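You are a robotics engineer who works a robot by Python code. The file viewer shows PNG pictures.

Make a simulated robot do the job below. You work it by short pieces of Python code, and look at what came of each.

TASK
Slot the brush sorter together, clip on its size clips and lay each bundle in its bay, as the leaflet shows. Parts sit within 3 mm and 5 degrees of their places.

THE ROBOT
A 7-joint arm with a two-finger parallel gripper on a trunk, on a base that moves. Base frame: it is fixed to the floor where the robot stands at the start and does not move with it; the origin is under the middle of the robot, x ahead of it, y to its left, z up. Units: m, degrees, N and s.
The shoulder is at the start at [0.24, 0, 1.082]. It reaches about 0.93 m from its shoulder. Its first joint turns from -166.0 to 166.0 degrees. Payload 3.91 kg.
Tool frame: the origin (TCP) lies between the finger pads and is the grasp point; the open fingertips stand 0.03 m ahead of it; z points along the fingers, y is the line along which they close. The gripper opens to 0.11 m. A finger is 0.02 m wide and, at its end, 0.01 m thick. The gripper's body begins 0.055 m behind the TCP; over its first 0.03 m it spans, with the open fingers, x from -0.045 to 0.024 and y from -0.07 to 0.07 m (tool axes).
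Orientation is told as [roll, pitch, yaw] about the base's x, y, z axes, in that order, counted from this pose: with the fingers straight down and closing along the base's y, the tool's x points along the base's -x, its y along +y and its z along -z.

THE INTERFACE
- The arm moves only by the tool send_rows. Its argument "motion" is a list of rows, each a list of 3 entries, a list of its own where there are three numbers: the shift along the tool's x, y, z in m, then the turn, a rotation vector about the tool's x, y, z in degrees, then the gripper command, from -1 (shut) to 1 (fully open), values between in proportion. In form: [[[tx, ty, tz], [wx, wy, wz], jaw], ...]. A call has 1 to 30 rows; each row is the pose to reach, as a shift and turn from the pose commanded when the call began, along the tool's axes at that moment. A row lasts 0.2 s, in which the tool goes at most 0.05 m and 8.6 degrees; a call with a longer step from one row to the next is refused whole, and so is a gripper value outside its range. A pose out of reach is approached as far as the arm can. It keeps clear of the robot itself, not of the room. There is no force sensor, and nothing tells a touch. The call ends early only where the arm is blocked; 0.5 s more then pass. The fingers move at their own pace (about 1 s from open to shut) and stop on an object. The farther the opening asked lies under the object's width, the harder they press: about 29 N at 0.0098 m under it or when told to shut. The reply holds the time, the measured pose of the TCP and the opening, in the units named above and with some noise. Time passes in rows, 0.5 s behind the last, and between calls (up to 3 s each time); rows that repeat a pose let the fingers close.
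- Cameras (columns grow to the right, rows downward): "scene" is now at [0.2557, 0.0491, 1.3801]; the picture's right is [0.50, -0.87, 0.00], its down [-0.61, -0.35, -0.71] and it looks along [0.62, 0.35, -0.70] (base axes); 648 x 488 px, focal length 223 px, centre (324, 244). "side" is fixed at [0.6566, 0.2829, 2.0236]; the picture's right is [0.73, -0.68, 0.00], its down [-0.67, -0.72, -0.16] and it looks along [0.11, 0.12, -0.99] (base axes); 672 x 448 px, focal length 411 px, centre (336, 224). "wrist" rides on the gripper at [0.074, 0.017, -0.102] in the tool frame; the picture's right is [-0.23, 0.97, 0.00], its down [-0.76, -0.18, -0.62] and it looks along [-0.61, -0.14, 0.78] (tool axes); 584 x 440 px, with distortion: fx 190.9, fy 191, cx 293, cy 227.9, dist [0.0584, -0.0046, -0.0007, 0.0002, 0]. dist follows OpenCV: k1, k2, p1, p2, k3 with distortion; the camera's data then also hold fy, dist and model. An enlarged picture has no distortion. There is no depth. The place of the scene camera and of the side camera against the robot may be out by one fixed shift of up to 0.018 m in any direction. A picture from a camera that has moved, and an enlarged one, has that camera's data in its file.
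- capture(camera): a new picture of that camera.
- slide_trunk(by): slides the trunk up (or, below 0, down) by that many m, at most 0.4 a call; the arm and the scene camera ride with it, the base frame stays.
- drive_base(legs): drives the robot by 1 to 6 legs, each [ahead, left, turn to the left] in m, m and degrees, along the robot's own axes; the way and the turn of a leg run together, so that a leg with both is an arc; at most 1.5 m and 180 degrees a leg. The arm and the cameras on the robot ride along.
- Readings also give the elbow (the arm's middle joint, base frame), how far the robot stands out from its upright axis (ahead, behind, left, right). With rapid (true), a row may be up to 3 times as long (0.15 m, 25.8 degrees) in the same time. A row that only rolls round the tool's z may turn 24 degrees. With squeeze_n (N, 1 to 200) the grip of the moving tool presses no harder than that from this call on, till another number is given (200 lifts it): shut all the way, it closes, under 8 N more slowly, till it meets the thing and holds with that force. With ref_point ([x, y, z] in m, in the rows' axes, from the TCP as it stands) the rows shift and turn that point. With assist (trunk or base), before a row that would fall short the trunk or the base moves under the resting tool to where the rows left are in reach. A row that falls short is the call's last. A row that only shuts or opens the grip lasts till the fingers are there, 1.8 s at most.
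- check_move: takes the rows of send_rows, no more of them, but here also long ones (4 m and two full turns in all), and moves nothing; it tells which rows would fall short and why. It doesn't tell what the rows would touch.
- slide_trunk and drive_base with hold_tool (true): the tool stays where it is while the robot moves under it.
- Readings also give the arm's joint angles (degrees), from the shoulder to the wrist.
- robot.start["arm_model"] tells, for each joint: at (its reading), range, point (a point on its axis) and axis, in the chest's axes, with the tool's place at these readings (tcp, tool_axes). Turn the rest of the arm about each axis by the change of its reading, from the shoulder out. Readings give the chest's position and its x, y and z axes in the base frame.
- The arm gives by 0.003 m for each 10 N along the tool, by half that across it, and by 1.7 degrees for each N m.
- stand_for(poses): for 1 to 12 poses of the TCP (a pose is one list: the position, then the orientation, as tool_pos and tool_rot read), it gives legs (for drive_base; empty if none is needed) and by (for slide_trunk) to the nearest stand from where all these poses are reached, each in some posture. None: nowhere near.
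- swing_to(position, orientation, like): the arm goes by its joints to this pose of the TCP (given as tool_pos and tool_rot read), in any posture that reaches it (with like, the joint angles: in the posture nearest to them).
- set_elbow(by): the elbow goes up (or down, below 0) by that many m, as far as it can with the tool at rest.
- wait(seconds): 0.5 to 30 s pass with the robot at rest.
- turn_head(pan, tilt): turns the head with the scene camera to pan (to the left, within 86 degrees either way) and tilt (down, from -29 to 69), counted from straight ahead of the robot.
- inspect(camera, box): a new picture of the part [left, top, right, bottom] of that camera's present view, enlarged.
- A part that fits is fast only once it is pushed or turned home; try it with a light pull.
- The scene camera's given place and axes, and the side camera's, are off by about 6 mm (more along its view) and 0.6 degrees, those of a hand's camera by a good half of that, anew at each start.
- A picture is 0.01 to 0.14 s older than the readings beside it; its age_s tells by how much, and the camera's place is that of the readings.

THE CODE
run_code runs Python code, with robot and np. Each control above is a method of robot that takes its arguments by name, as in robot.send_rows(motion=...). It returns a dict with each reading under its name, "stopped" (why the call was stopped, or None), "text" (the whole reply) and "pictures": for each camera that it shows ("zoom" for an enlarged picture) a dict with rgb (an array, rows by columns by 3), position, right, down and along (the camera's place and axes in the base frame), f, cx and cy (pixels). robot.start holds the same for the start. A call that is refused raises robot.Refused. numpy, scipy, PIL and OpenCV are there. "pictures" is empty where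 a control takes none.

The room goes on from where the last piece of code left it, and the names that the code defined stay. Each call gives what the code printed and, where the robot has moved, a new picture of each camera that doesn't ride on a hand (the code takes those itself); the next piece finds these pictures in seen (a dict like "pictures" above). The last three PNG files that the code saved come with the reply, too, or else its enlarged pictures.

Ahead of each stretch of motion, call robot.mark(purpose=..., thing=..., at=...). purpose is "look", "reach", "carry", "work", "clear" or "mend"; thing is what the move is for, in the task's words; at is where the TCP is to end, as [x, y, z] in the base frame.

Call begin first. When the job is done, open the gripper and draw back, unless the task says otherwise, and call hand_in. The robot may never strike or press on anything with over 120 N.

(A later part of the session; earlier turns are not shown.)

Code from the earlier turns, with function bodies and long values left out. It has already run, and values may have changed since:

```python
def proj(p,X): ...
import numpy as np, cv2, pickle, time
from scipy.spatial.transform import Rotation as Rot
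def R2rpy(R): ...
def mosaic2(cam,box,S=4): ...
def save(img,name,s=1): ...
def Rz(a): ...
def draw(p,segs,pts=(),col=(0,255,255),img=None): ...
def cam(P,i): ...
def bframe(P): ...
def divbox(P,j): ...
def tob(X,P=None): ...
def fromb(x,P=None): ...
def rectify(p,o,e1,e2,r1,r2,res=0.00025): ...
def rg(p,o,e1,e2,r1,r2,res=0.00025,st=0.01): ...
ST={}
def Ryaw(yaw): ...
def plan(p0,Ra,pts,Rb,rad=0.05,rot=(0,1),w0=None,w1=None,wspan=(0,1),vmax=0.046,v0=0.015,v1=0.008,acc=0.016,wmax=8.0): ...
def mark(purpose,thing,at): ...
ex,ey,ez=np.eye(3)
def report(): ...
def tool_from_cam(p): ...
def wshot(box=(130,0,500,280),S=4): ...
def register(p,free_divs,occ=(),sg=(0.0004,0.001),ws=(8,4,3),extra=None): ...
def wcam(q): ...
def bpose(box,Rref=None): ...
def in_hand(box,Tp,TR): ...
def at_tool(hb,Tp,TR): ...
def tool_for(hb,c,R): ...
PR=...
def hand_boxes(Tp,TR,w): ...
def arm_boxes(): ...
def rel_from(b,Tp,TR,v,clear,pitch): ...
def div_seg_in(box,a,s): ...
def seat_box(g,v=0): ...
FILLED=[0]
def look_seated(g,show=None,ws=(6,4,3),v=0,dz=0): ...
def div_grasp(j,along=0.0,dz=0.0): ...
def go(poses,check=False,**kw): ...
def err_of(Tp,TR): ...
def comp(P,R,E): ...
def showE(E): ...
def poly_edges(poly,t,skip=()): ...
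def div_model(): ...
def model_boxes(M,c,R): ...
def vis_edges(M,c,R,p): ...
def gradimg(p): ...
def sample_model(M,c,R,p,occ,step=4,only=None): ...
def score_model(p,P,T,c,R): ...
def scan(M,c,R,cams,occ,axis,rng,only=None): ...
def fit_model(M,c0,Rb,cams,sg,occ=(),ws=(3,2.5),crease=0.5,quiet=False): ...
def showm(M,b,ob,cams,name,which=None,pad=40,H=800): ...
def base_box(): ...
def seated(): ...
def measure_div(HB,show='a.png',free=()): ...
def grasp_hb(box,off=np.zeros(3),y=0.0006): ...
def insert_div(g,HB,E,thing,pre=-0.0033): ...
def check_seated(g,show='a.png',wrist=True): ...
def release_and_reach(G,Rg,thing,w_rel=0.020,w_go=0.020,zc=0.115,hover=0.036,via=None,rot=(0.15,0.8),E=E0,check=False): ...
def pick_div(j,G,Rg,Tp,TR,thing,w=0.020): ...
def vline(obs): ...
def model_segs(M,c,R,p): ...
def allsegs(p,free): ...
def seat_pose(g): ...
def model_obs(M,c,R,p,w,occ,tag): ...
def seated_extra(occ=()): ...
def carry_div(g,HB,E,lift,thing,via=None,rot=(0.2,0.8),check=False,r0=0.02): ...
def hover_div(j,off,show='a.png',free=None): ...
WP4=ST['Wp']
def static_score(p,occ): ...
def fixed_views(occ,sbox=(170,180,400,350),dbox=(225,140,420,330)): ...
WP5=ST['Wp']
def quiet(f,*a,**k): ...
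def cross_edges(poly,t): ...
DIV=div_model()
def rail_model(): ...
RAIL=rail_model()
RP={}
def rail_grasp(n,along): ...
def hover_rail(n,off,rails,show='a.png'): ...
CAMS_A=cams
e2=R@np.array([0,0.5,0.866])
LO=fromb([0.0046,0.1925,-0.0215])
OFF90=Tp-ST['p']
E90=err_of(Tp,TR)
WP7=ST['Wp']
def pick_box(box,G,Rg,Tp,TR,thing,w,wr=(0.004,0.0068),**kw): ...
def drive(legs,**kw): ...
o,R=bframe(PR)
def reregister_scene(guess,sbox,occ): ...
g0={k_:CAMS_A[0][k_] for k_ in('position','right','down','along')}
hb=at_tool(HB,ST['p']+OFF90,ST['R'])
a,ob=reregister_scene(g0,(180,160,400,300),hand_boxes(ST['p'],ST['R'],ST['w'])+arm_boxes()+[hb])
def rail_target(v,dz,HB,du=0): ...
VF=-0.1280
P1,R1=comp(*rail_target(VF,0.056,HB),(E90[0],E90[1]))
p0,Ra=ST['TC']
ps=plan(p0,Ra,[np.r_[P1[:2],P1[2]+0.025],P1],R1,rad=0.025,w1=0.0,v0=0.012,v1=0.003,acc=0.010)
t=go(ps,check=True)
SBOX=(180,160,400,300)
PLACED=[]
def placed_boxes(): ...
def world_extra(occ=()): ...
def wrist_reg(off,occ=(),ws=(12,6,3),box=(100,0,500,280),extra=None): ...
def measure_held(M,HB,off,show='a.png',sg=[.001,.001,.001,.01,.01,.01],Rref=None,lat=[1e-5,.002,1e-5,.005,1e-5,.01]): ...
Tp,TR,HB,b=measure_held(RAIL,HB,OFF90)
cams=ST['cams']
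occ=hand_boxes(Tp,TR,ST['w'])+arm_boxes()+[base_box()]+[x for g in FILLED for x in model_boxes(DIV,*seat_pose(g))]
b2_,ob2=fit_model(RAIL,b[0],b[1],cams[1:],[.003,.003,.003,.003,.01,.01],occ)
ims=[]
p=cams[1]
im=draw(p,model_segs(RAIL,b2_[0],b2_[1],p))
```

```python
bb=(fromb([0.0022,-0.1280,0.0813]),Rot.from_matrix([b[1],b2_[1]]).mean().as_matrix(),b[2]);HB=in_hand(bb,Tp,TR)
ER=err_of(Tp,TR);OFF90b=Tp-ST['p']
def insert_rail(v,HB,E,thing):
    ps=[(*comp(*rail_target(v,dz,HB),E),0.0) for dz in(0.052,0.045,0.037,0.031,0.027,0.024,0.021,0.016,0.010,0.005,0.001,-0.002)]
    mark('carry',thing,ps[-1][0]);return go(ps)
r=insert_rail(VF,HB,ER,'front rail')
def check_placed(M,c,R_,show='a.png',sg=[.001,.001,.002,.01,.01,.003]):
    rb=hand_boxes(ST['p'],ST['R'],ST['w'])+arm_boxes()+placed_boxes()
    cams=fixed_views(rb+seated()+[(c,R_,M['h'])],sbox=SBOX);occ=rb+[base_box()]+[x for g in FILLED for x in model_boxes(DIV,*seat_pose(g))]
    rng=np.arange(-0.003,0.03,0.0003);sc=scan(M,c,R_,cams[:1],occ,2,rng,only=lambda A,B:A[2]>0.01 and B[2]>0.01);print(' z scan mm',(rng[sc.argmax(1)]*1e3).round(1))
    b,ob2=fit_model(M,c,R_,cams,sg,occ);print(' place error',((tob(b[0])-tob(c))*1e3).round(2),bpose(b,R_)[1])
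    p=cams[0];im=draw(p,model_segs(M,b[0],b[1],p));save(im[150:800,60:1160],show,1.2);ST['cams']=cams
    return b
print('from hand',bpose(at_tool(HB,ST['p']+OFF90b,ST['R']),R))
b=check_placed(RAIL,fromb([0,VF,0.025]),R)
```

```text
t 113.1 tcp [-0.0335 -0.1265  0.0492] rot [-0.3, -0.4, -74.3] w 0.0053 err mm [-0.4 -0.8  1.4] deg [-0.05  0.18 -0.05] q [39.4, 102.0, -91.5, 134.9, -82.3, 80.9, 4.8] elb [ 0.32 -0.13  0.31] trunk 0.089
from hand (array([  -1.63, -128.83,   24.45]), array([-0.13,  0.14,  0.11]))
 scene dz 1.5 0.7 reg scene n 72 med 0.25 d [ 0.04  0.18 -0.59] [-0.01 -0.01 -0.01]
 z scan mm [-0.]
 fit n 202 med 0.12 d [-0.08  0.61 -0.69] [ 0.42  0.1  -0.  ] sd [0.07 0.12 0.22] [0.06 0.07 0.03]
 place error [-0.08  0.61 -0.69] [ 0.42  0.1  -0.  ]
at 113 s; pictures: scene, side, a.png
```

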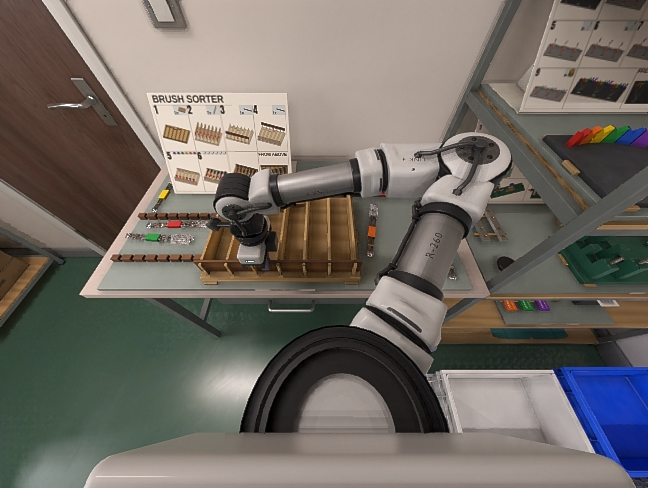

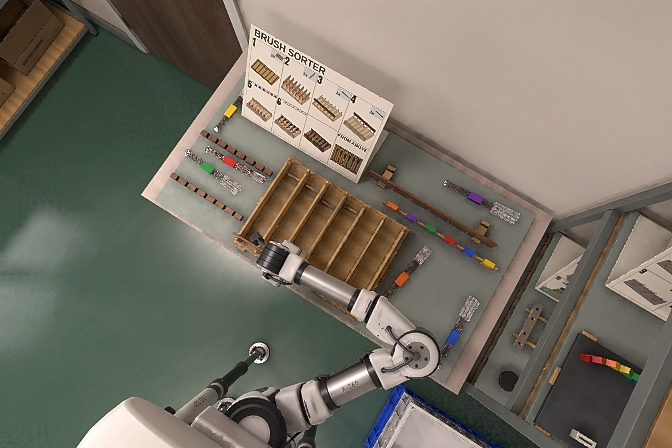

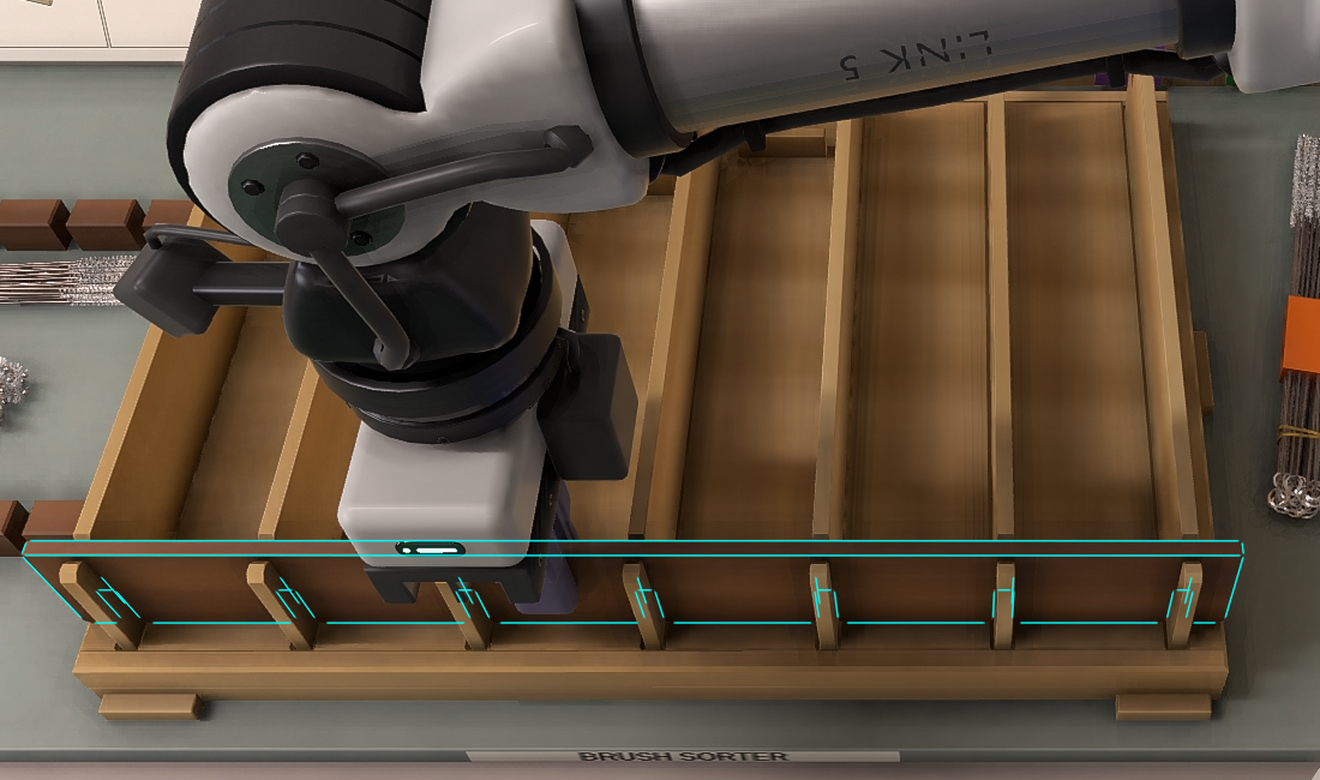

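```python
PLACED.append((RAIL,fromb([0,-0.1278,0.0248]),R))
G,Rg=rail_grasp(1,-0.032)
t=release_and_reach(G,Rg,'back rail',hover=0.036,w_go=0.018,zc=0.11,E=(E90[0],np.eye(3)),check=True);assert 'every row' in t
r=release_and_reach(G,Rg,'back rail',hover=0.036,w_go=0.018,zc=0.11,E=(E90[0],np.eye(3)))
Tp,TR=hover_rail(1,OFF90,[1]);print(tob(G))
```

```text
every row is in reach
t 113.9 tcp [-0.0333 -0.1271  0.0475] rot [0.1, -0.6, -74.5] w 0.0201 err mm [-0.1 -1.3 -0.3] deg [ 0.35 -0.02 -0.24] q [39.1, 102.0, -91.8, 135.0, -82.6, 80.9, 5.0] elb [ 0.32 -0.13  0.31] trunk 0.089
t 117.3 tcp [0.1989 0.2365 0.0612] rot [0.1, 0.0, -74.5] w 0.0181 err mm [ 1.4 -1.7  2.3] deg [ 0.1  -0.   -0.12] q [34.6, 95.0, -93.7, 56.9, -83.9, 89.6, -67.8] elb [ 0.3  -0.11  0.26] trunk 0.089
 reg wrist n 219 med 0.26 d [ 0.5  -1.1   0.25] [-0.   -0.01 -0.  ]
 tcp [0.1989 0.2349 0.0616] [  0.0381  -0.0965 -74.4562] E [ 1.35 -3.33  2.61] [ 0.04 -0.1  -0.08] n on rail 137
[0.1976 0.2354 0.0238]
at 117 s; pictures: scene, side, a.png
```

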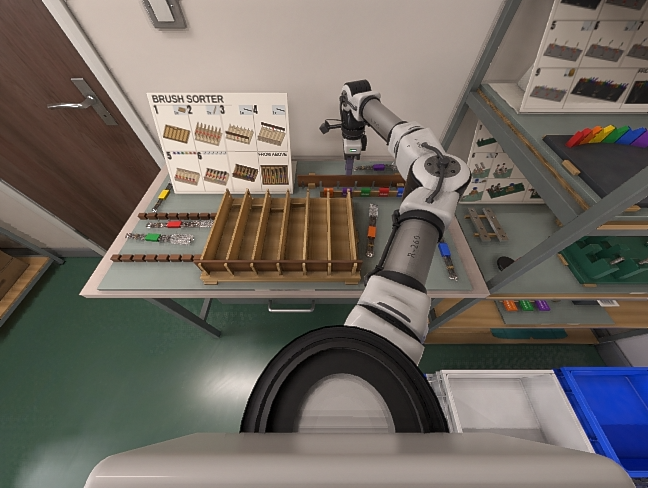

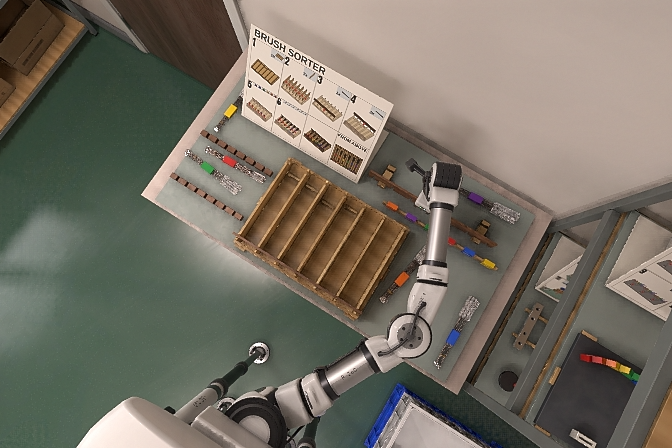

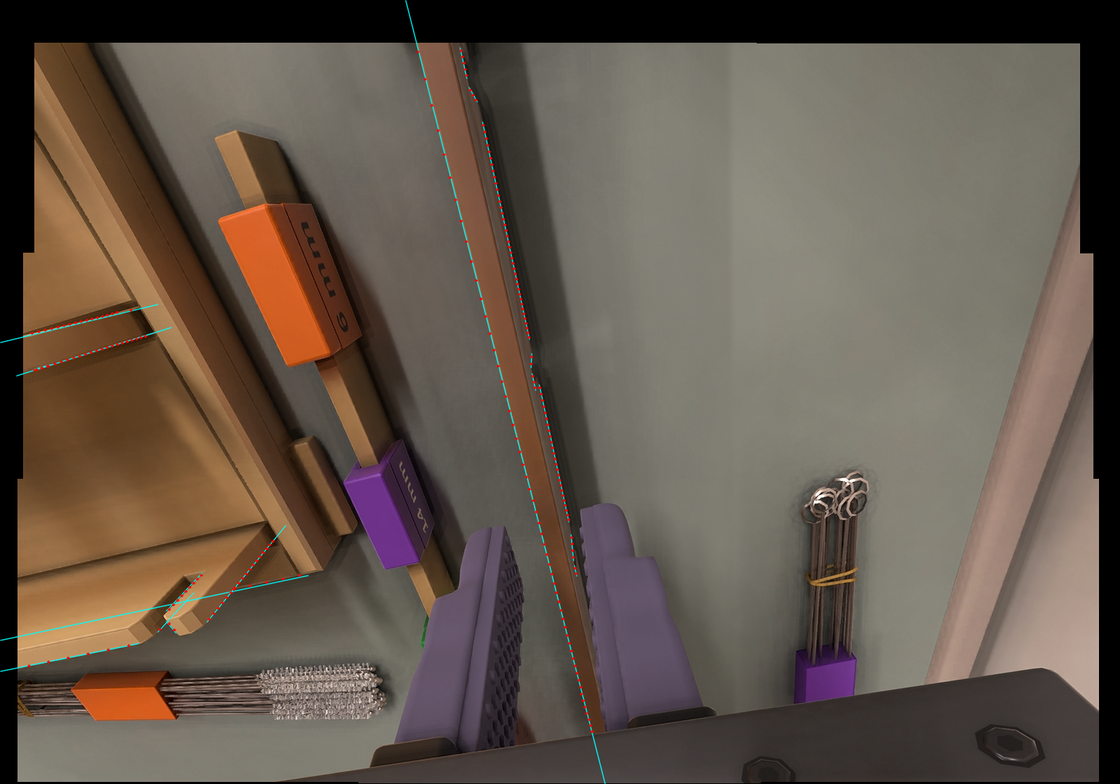

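```python
OFF90=Tp-ST['p'];E90=err_of(Tp,TR);WP8=ST['Wp']
HB=pick_box(RP[1],G,Rg,Tp,TR,'back rail',0.018)
VB=0.1274
HB=(HB[0]+[-0.0005,0,-0.0005],HB[1],HB[2])
P1,R1=comp(*rail_target(VB,0.056,HB),((E90[0]+ER[0])/2,ER[1]));p0,Ra=ST['TC'];zc=p0[2]+0.10
ps=plan(p0,Ra,[np.r_[p0[:2],zc],np.r_[fromb([0.15,0.17,0])[:2],zc],np.r_[P1[:2],zc],P1],R1,rad=[0.025,0.08,0.02],w1=0.0,v0=0.008,v1=0.003,acc=0.010)
t=go(ps,check=True);assert 'every row' in t
mark('carry','back rail',P1-[0,0,0.056]);r=go(ps)
Tp,TR,HB2,b=measure_held(RAIL,HB,OFF90)
p=ST['Wp'];save(draw(p,[o_[1:3] for o_ in ST['Wob']]+model_segs(RAIL,b[0],b[1],p),[o_[3] for o_ in ST['Wob']]),'b.png',0.8)
```

```text
t 119.2 tcp [0.1982 0.2386 0.0229] rot [0.1, 0.0, -74.5] w 0.0053 err mm [ 1.9 -0.2  1.7] deg [ 0.14 -0.1  -0.2 ] q [34.4, 92.2, -95.3, 57.0, -85.4, 86.7, -67.6] elb [ 0.3  -0.11  0.25] trunk 0.089
[-0.0315  0.0006  0.0243]
every row is in reach
t 122.7 tcp [-0.0325  0.1307  0.105 ] rot [0.1, 0.0, -74.5] w 0.0053 err mm [0.6 0.6 1.6] deg [ 0.33  0.05 -0.28] q [26.4, 99.9, -90.2, 84.0, -80.2, 90.8, -32.3] elb [ 0.25 -0.09  0.3 ] trunk 0.089
 reg wrist n 131 med 0.08 d [-1.84  0.32  1.7 ] [ 0.01  0.02 -0.01]
 scene dz 2.3 1.9 reg scene n 258 med 0.18 d [ 0.13  0.31 -0.44] [ 0.01 -0.01 -0.01]
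 scan best mm [0.4 0.8] 0.4
 fit n 512 med 0.35 d [0.1  0.16 0.27] [-0.06  0.08  0.07] sd [0.04 0.03 0.04] [0.02 0.02 0.02]
 pose [  0.84 127.75  80.7 ] [0.08 0.05 0.01] in hand [-32.54   0.73  23.55] [ 0.13  0.08 -0.06] E [ 1.37 -3.08  0.85] [ 0.29  0.02 -0.22]
at 123 s; pictures: scene, side, a.png, b.png
```

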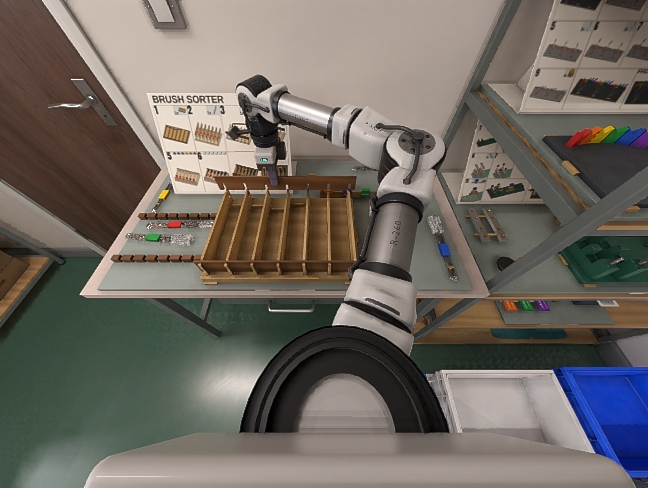

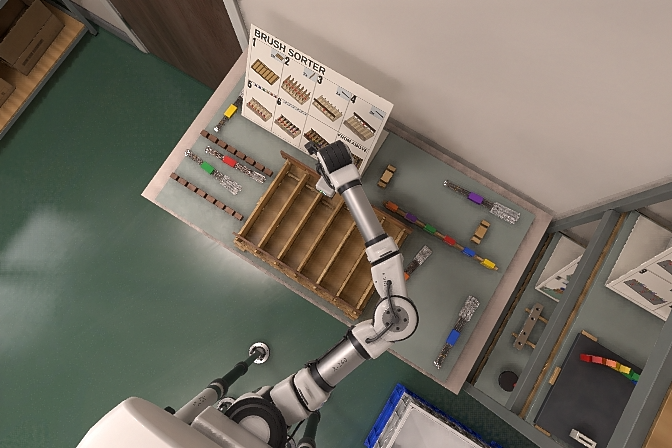

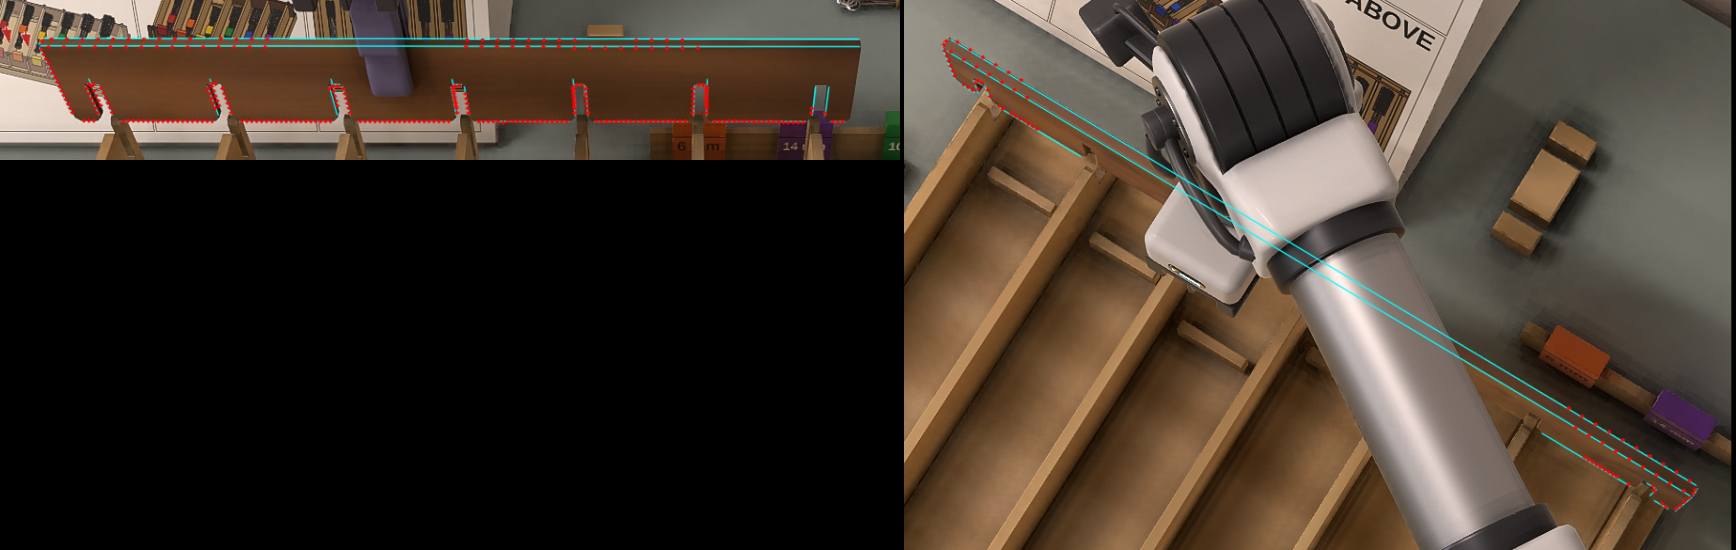

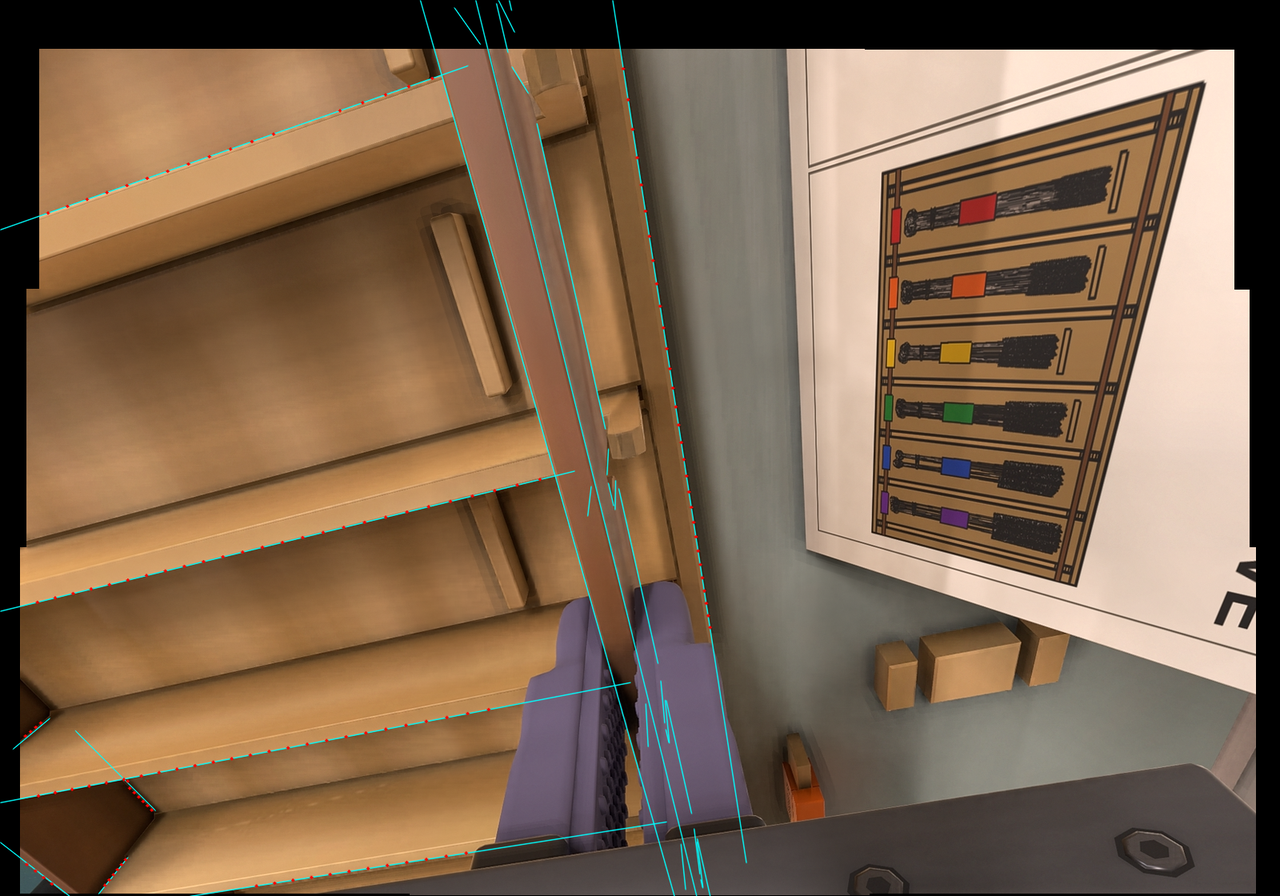

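```python
WL=mosaic2('wrist',[360,15,500,200],6)
for k_ in('position','right','down','along'): WL[k_]=ST['Wp'][k_]
HB=HB2;EB=err_of(Tp,TR);OFF90c=Tp-ST['p']
r=insert_rail(VB,HB,EB,'back rail')
print('from hand',bpose(at_tool(HB,ST['p']+OFF90c,ST['R']),R))
b=check_placed(RAIL,fromb([0,VB,0.025]),R)
im=rectify(WL,LO,R[:,0],e2,(-0.115,-0.005),(0.02,0.11),0.00008);LEAFW=im;save(im,'b.png')
```

```text
t 125.3 tcp [-0.0334  0.1293  0.049 ] rot [0.1, 0.0, -74.5] w 0.0053 err mm [ 0.5 -0.5  3.4] deg [ 0.41  0.1  -0.27] q [26.3, 96.0, -93.9, 85.2, -83.8, 86.6, -31.6] elb [ 0.25 -0.09  0.27] trunk 0.089
from hand (array([ -0.08, 126.32,  24.68]), array([ 0.12,  0.08, -0.06]))
 scene dz 2.4 2.0 reg scene n 187 med 0.14 d [ 0.16  0.5  -0.56] [-0.02 -0.01 -0.01]
 z scan mm [-0.]
 fit n 232 med 0.29 d [-0.23  0.91 -0.59] [ 0.5   0.09 -0.01] sd [0.06 0.06 0.08] [0.09 0.03 0.02]
 place error [-0.23  0.91 -0.59] [ 0.5   0.09 -0.01]
at 125 s; pictures: scene, side, a.png, b.png
```

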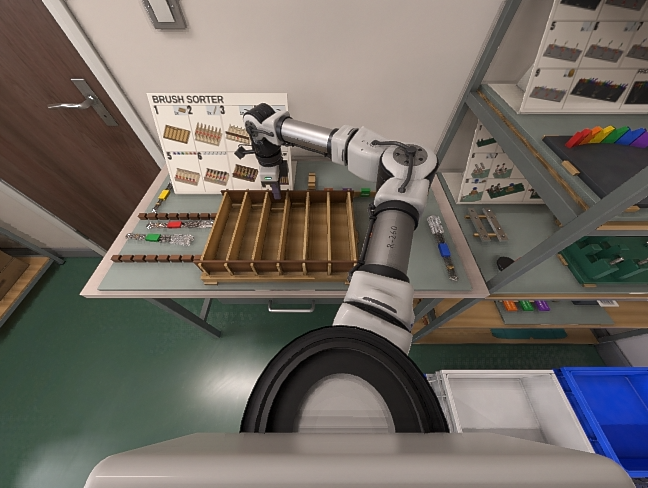

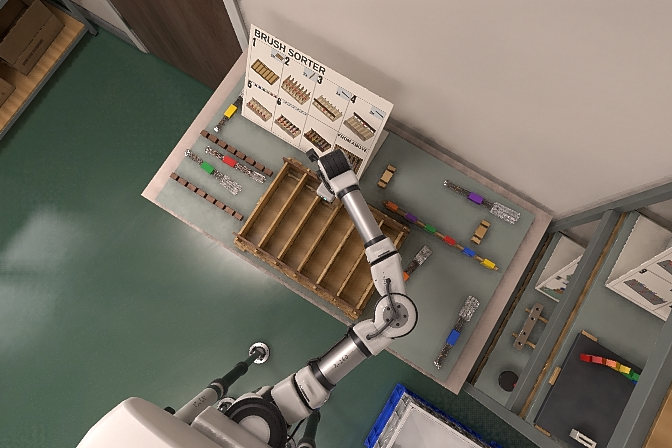

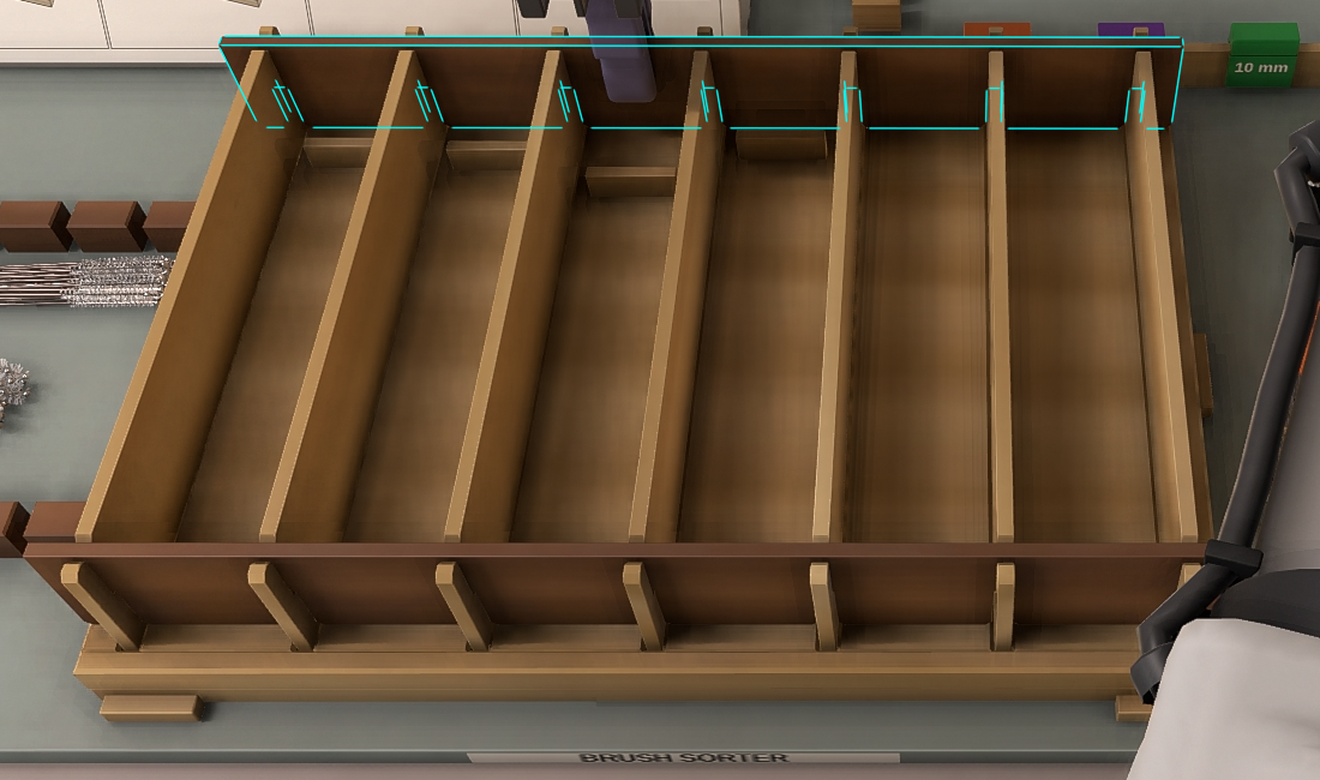

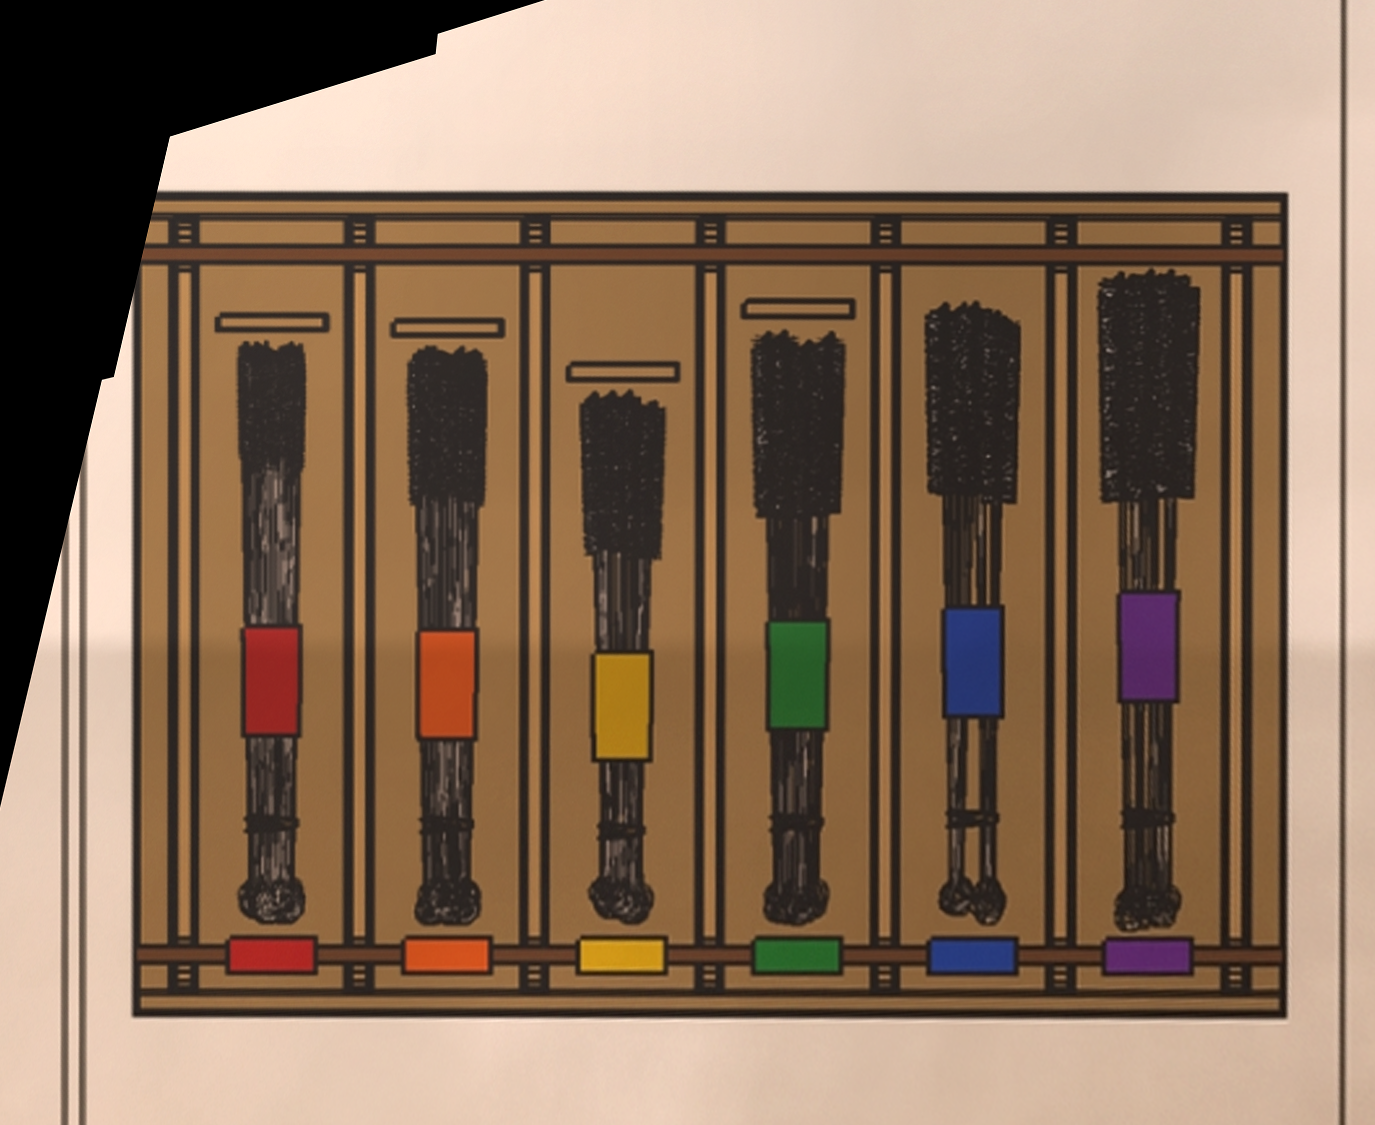

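```python
PLACED.append((RAIL,fromb([0,0.1277,0.0248]),R))
def box_model(h):
    h=np.array(h);poly=[(-h[0],-h[2]),(h[0],-h[2]),(h[0],h[2]),(-h[0],h[2])]
    return dict(E=poly_edges(poly,h[1])+cross_edges(poly,h[1]),boxes=[(np.zeros(3),h)],h=h)
CN=['orange','purple','green','red','blue','yellow']
rc=[cam(PR,'side'),cam(PR,'s0'),cam(PR,'s2'),cam(PR,'w2'),WP4,WP5,WP7,WP8]
ims=[]
c0=fromb([0.130,0.182,-0.006])
ims=[rg(WP7,fromb([0,0.1885,0]),R[:,0],R[:,2],(0.095,0.165),(-0.03,0.02),0.0001,0.005),rg(cam(PR,'w2'),fromb([0,0.1755,0]),R[:,0],R[:,2],(0.095,0.165),(-0.03,0.02),0.0001,0.005)]
ims2=[rg(WP7,fromb([0,0,0.0085]),R[:,0],R[:,1],(0.095,0.165),(0.16,0.21),0.0001,0.005),rg(WP8,fromb([0.178,0,0]),R[:,1],R[:,2],(0.147,0.217),(-0.03,0.02),0.0001,0.005)]
save(np.vstack([np.hstack([i[:500,:700] for i in ims]),np.hstack([i[:500,:700] for i in ims2])]),'a.png')
```

```text
at 125 s; pictures: a.png
```

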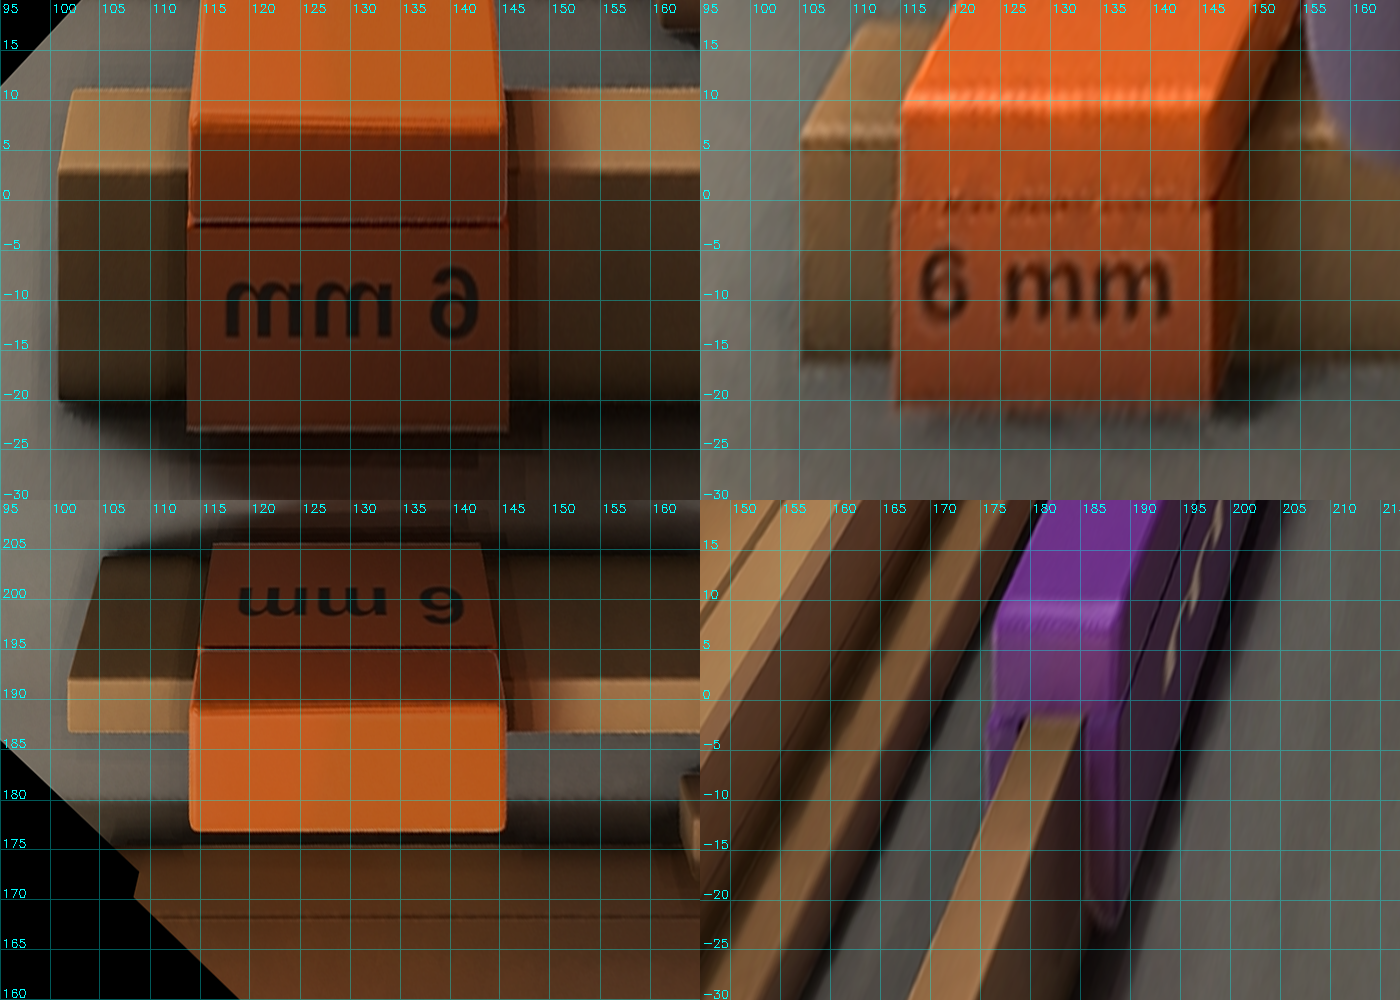

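```python
CLIP=box_model([0.0159,0.0063,0.0149])
bar=(fromb([0.29,0.1823,-0.0137]),R,np.array([0.19,0.003,0.012]))
CP={}
for i,n in enumerate(CN):
    occ=[divbox(PR,j) for j in(1,2,3,4)]+[bar,base_box()]
    b,ob=fit_model(CLIP,fromb([0.1297+i*0.0639,0.1823,-0.0065]),R,rc,[.002,.002,.001,.003,.003,.005],occ,ws=(4,3),quiet=True,crease=0);CP[n]=(b[0],R,b[2]);print(n,*bpose(b,R),sum(len(o_[3]) for o_ in ob))
def clip_grasp(n): return CP[n][0]+[0,0,0.0149+0.006],Ryaw(PR['bh']-90)
def hover_clip(n,off,show='a.png'):
    left=[m for m in CP if m not in DONE]
    def ex_(p,w):
        out=[]
        for m in left: out+=model_obs(CLIP,*CP[m][:2],p,w,[bar,base_box()]+seated()+placed_boxes()+[CP[k_] for k_ in left if k_!=m],('c',m))
        return out
    p,Tp,TR=wrist_reg(off,extra=ex_)
    b,ob=fit_model(CLIP,*CP[n][:2],[p],[.003,.003,1e-5,1e-4,1e-4,.01],[bar],ws=(5,3),crease=0)
    print(' tcp',tob(Tp),R2rpy(TR),'E',*showE(err_of(Tp,TR)),'clip',*bpose(b,R))
    if show: save(draw(p,[o_[1:3] for o_ in ST['Wob']],[o_[3] for o_ in ST['Wob']]),show,0.7)
    return Tp,TR,b
DONE=[]
G,Rg=clip_grasp('purple')
t=release_and_reach(G,Rg,'purple size clip',hover=0.030,w_go=0.026,zc=0.10,E=(E90[0],np.eye(3)),check=True);assert 'every row' in t
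r=release_and_reach(G,Rg,'purple size clip',hover=0.030,w_go=0.026,zc=0.10,E=(E90[0],np.eye(3)))
Tp,TR,cb=hover_clip('purple',OFF90)
```

```text
orange [129.78 182.47  -7.28] [ 0.15 -0.01  0.02] 341
purple [193.78 182.4   -7.26] [ 0.05 -0.   -0.07] 272
green [257.6  182.54  -7.57] [ 0.02 -0.01 -0.02] 183
red [321.49 182.48  -7.37] [0.03 0.01 0.09] 204
blue [385.82 182.49  -7.4 ] [ 0.03 -0.    0.03] 202
yellow [449.5  182.41  -7.28] [ 0.03 -0.01  0.01] 182
every row is in reach
t 126.1 tcp [-0.0319  0.1291  0.046 ] rot [0.2, 0.0, -74.5] w 0.0199 err mm [ 2.  -0.7  0.4] deg [ 0.51  0.1  -0.27] q [26.4, 95.9, -94.1, 85.3, -84.0, 86.4, -31.5] elb [ 0.25 -0.09  0.27] trunk 0.089
t 128.5 tcp [0.1942 0.1862 0.0423] rot [0.4, 0.0, -74.5] w 0.0259 err mm [1.8 0.5 1.3] deg [ 0.4  -0.   -0.12] q [43.7, 94.5, -94.1, 75.1, -84.8, 86.9, -58.9] elb [ 0.35 -0.14  0.26] trunk 0.089
 reg wrist n 428 med 0.55 d [-0.8   1.05 -1.2 ] [ 0.02 -0.01  0.02]
 fit n 82 med 0.53 d [0.46 0.16 0.  ] [0.  0.  0.4] sd [0.04 0.02 0.  ] [0.  0.  0.1]
 tcp [0.194  0.1838 0.0442] [  0.3765   0.0512 -74.4919] E [ 1.58 -1.96  3.21] [ 0.38  0.05 -0.11] clip [194.24 182.56  -7.26] [0.  0.  0.4]
at 128 s; pictures: scene, side, a.png
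```

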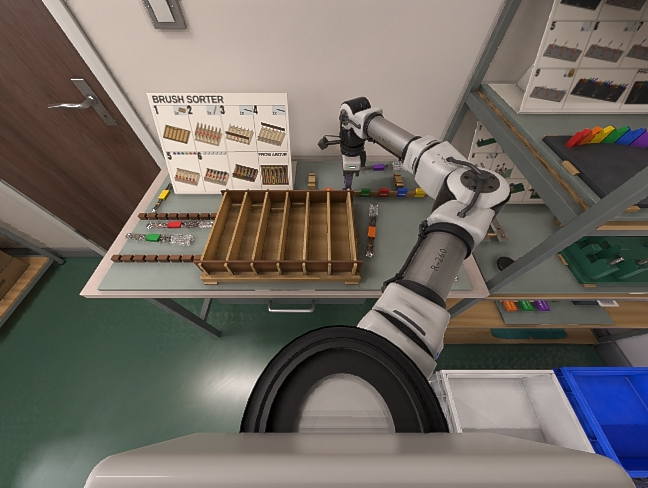

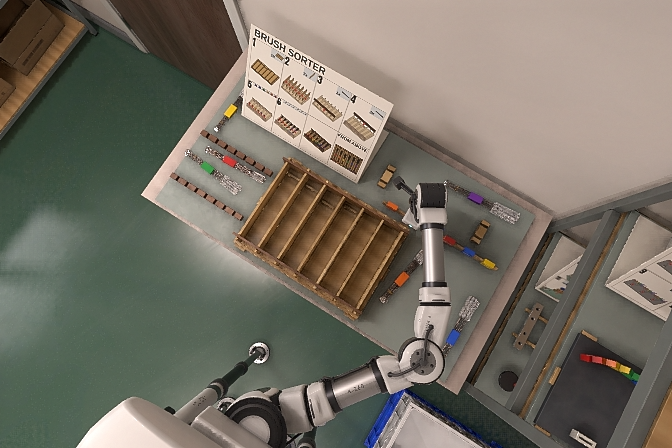

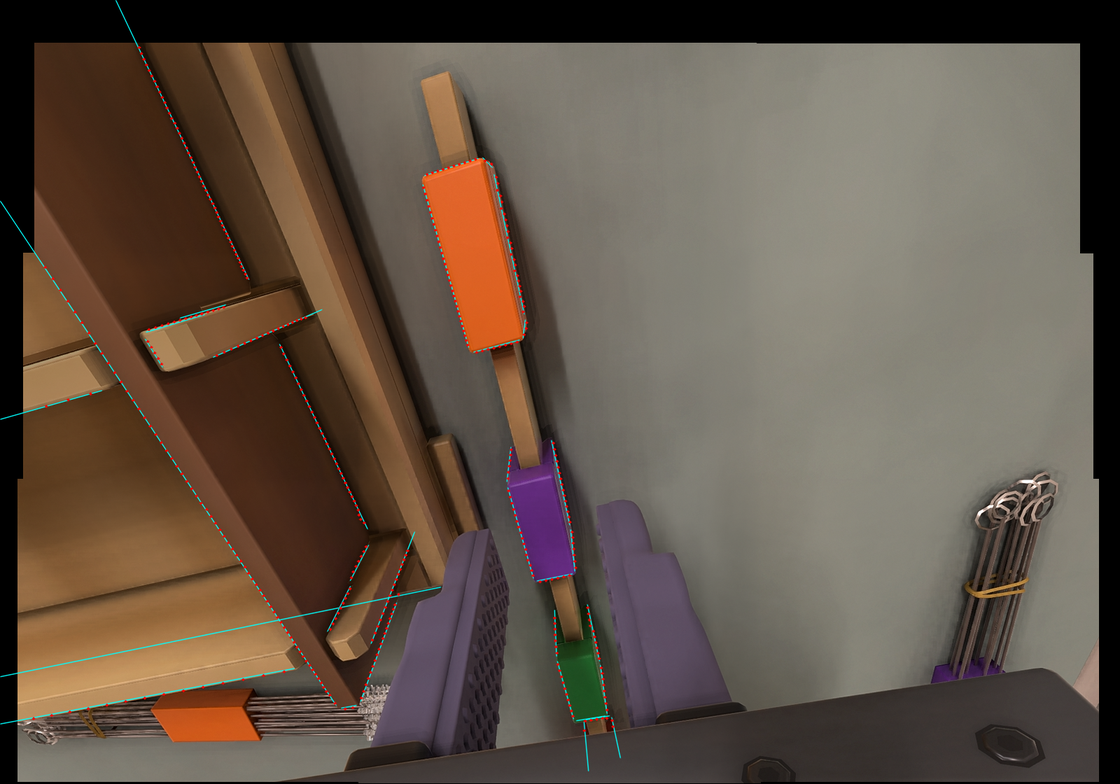

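```python
BAY={'red':0,'orange':1,'yellow':2,'green':3,'blue':4,'purple':5}
VC=-0.1279
def clip_target(n,dz,HB,du=0,dv=0):
    o,R=bframe(PR);Rt=R if (R@HB[1].T@ex)@R[:,0]<0 else R@Rz(180)
    return tool_for(HB,fromb([(BAY[n]-2.5)*PR['pitch']+du,VC+dv,0.045+dz]),Rt)
def carry_clip(n,HB,E,check=False):
    P1,R1=comp(*clip_target(n,0.0245,HB),E);p0,Ra=ST['TC'];zc=P1[2]+0.022
    ps=plan(p0,Ra,[np.r_[p0[:2],zc],np.r_[P1[:2],zc],P1],R1,rad=[0.022,0.022],w1=0.0,v0=0.008,v1=0.003,acc=0.010)
    t=go(ps,check=True);assert 'every row' in t
    if check: return
    mark('carry',n+' size clip',P1-[0,0,0.0245]);return go(ps)
OFFC=Tp-ST['p'];EC=err_of(Tp,TR)
HB=pick_box(CP['purple'],G,Rg,Tp,TR,'purple size clip',0.026,wr=(0.0095,0.014))
r=carry_clip('purple',HB,(ER[0],np.eye(3)))
Tp,TR,HB2,b=measure_held(CLIP,HB,OFF90b,lat=[.001,.002,1e-5,.005,1e-5,.01],sg=[.001,.001,.001,.005,.005,.005])
p=ST['Wp'];save(draw(p,[o_[1:3] for o_ in ST['Wob']]+model_segs(CLIP,b[0],b[1],p),[o_[3] for o_ in ST['Wob']]),'b.png',0.8)
```

```text
t 130.0 tcp [0.1947 0.1842 0.0129] rot [-0.2, 0.0, -74.4] w 0.012 err mm [ 2.5 -0.2  2.5] deg [ 0.18  0.05 -0.13] q [43.4, 92.3, -95.9, 74.8, -86.1, 85.1, -58.9] elb [ 0.35 -0.14  0.25] trunk 0.089
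[0.0007 0.0006 0.0221]
every row is in reach
t 133.1 tcp [ 0.16   -0.1252  0.0913] rot [0.0, -0.2, -74.5] w 0.012 err mm [ 0.2  0.1 -0. ] deg [ 0.15 -0.2  -0.12] q [78.3, 100.8, -81.5, 141.0, -76.7, 87.0, -26.8] elb [ 0.47 -0.32  0.31] trunk 0.089
 reg wrist n 228 med 0.17 d [ 0.4   0.63 -0.34] [-0.01 -0.    0.05]
 scene dz 1.8 1.4 reg scene n 171 med 0.15 d [ 0.12  0.43 -0.53] [-0.01 -0.01 -0.02]
 scan best mm [-5. -5.] -5.0
 fit n 15 med 2.66 d [-0.36 -0.04 -0.04] [ 0.04 -0.01  0.02] sd [0.24 0.05 0.33] [0.09 0.1  0.1 ]
 pose [ 153.65 -127.65   70.22] [ 0.17 -0.15 -0.07] in hand [ 6.3   0.47 22.14] [-0.04 -0.01 -0.01] E [ 0.13 -2.84  1.04] [ 0.13 -0.14 -0.08]
at 133 s; pictures: scene, side, a.png, b.png
```

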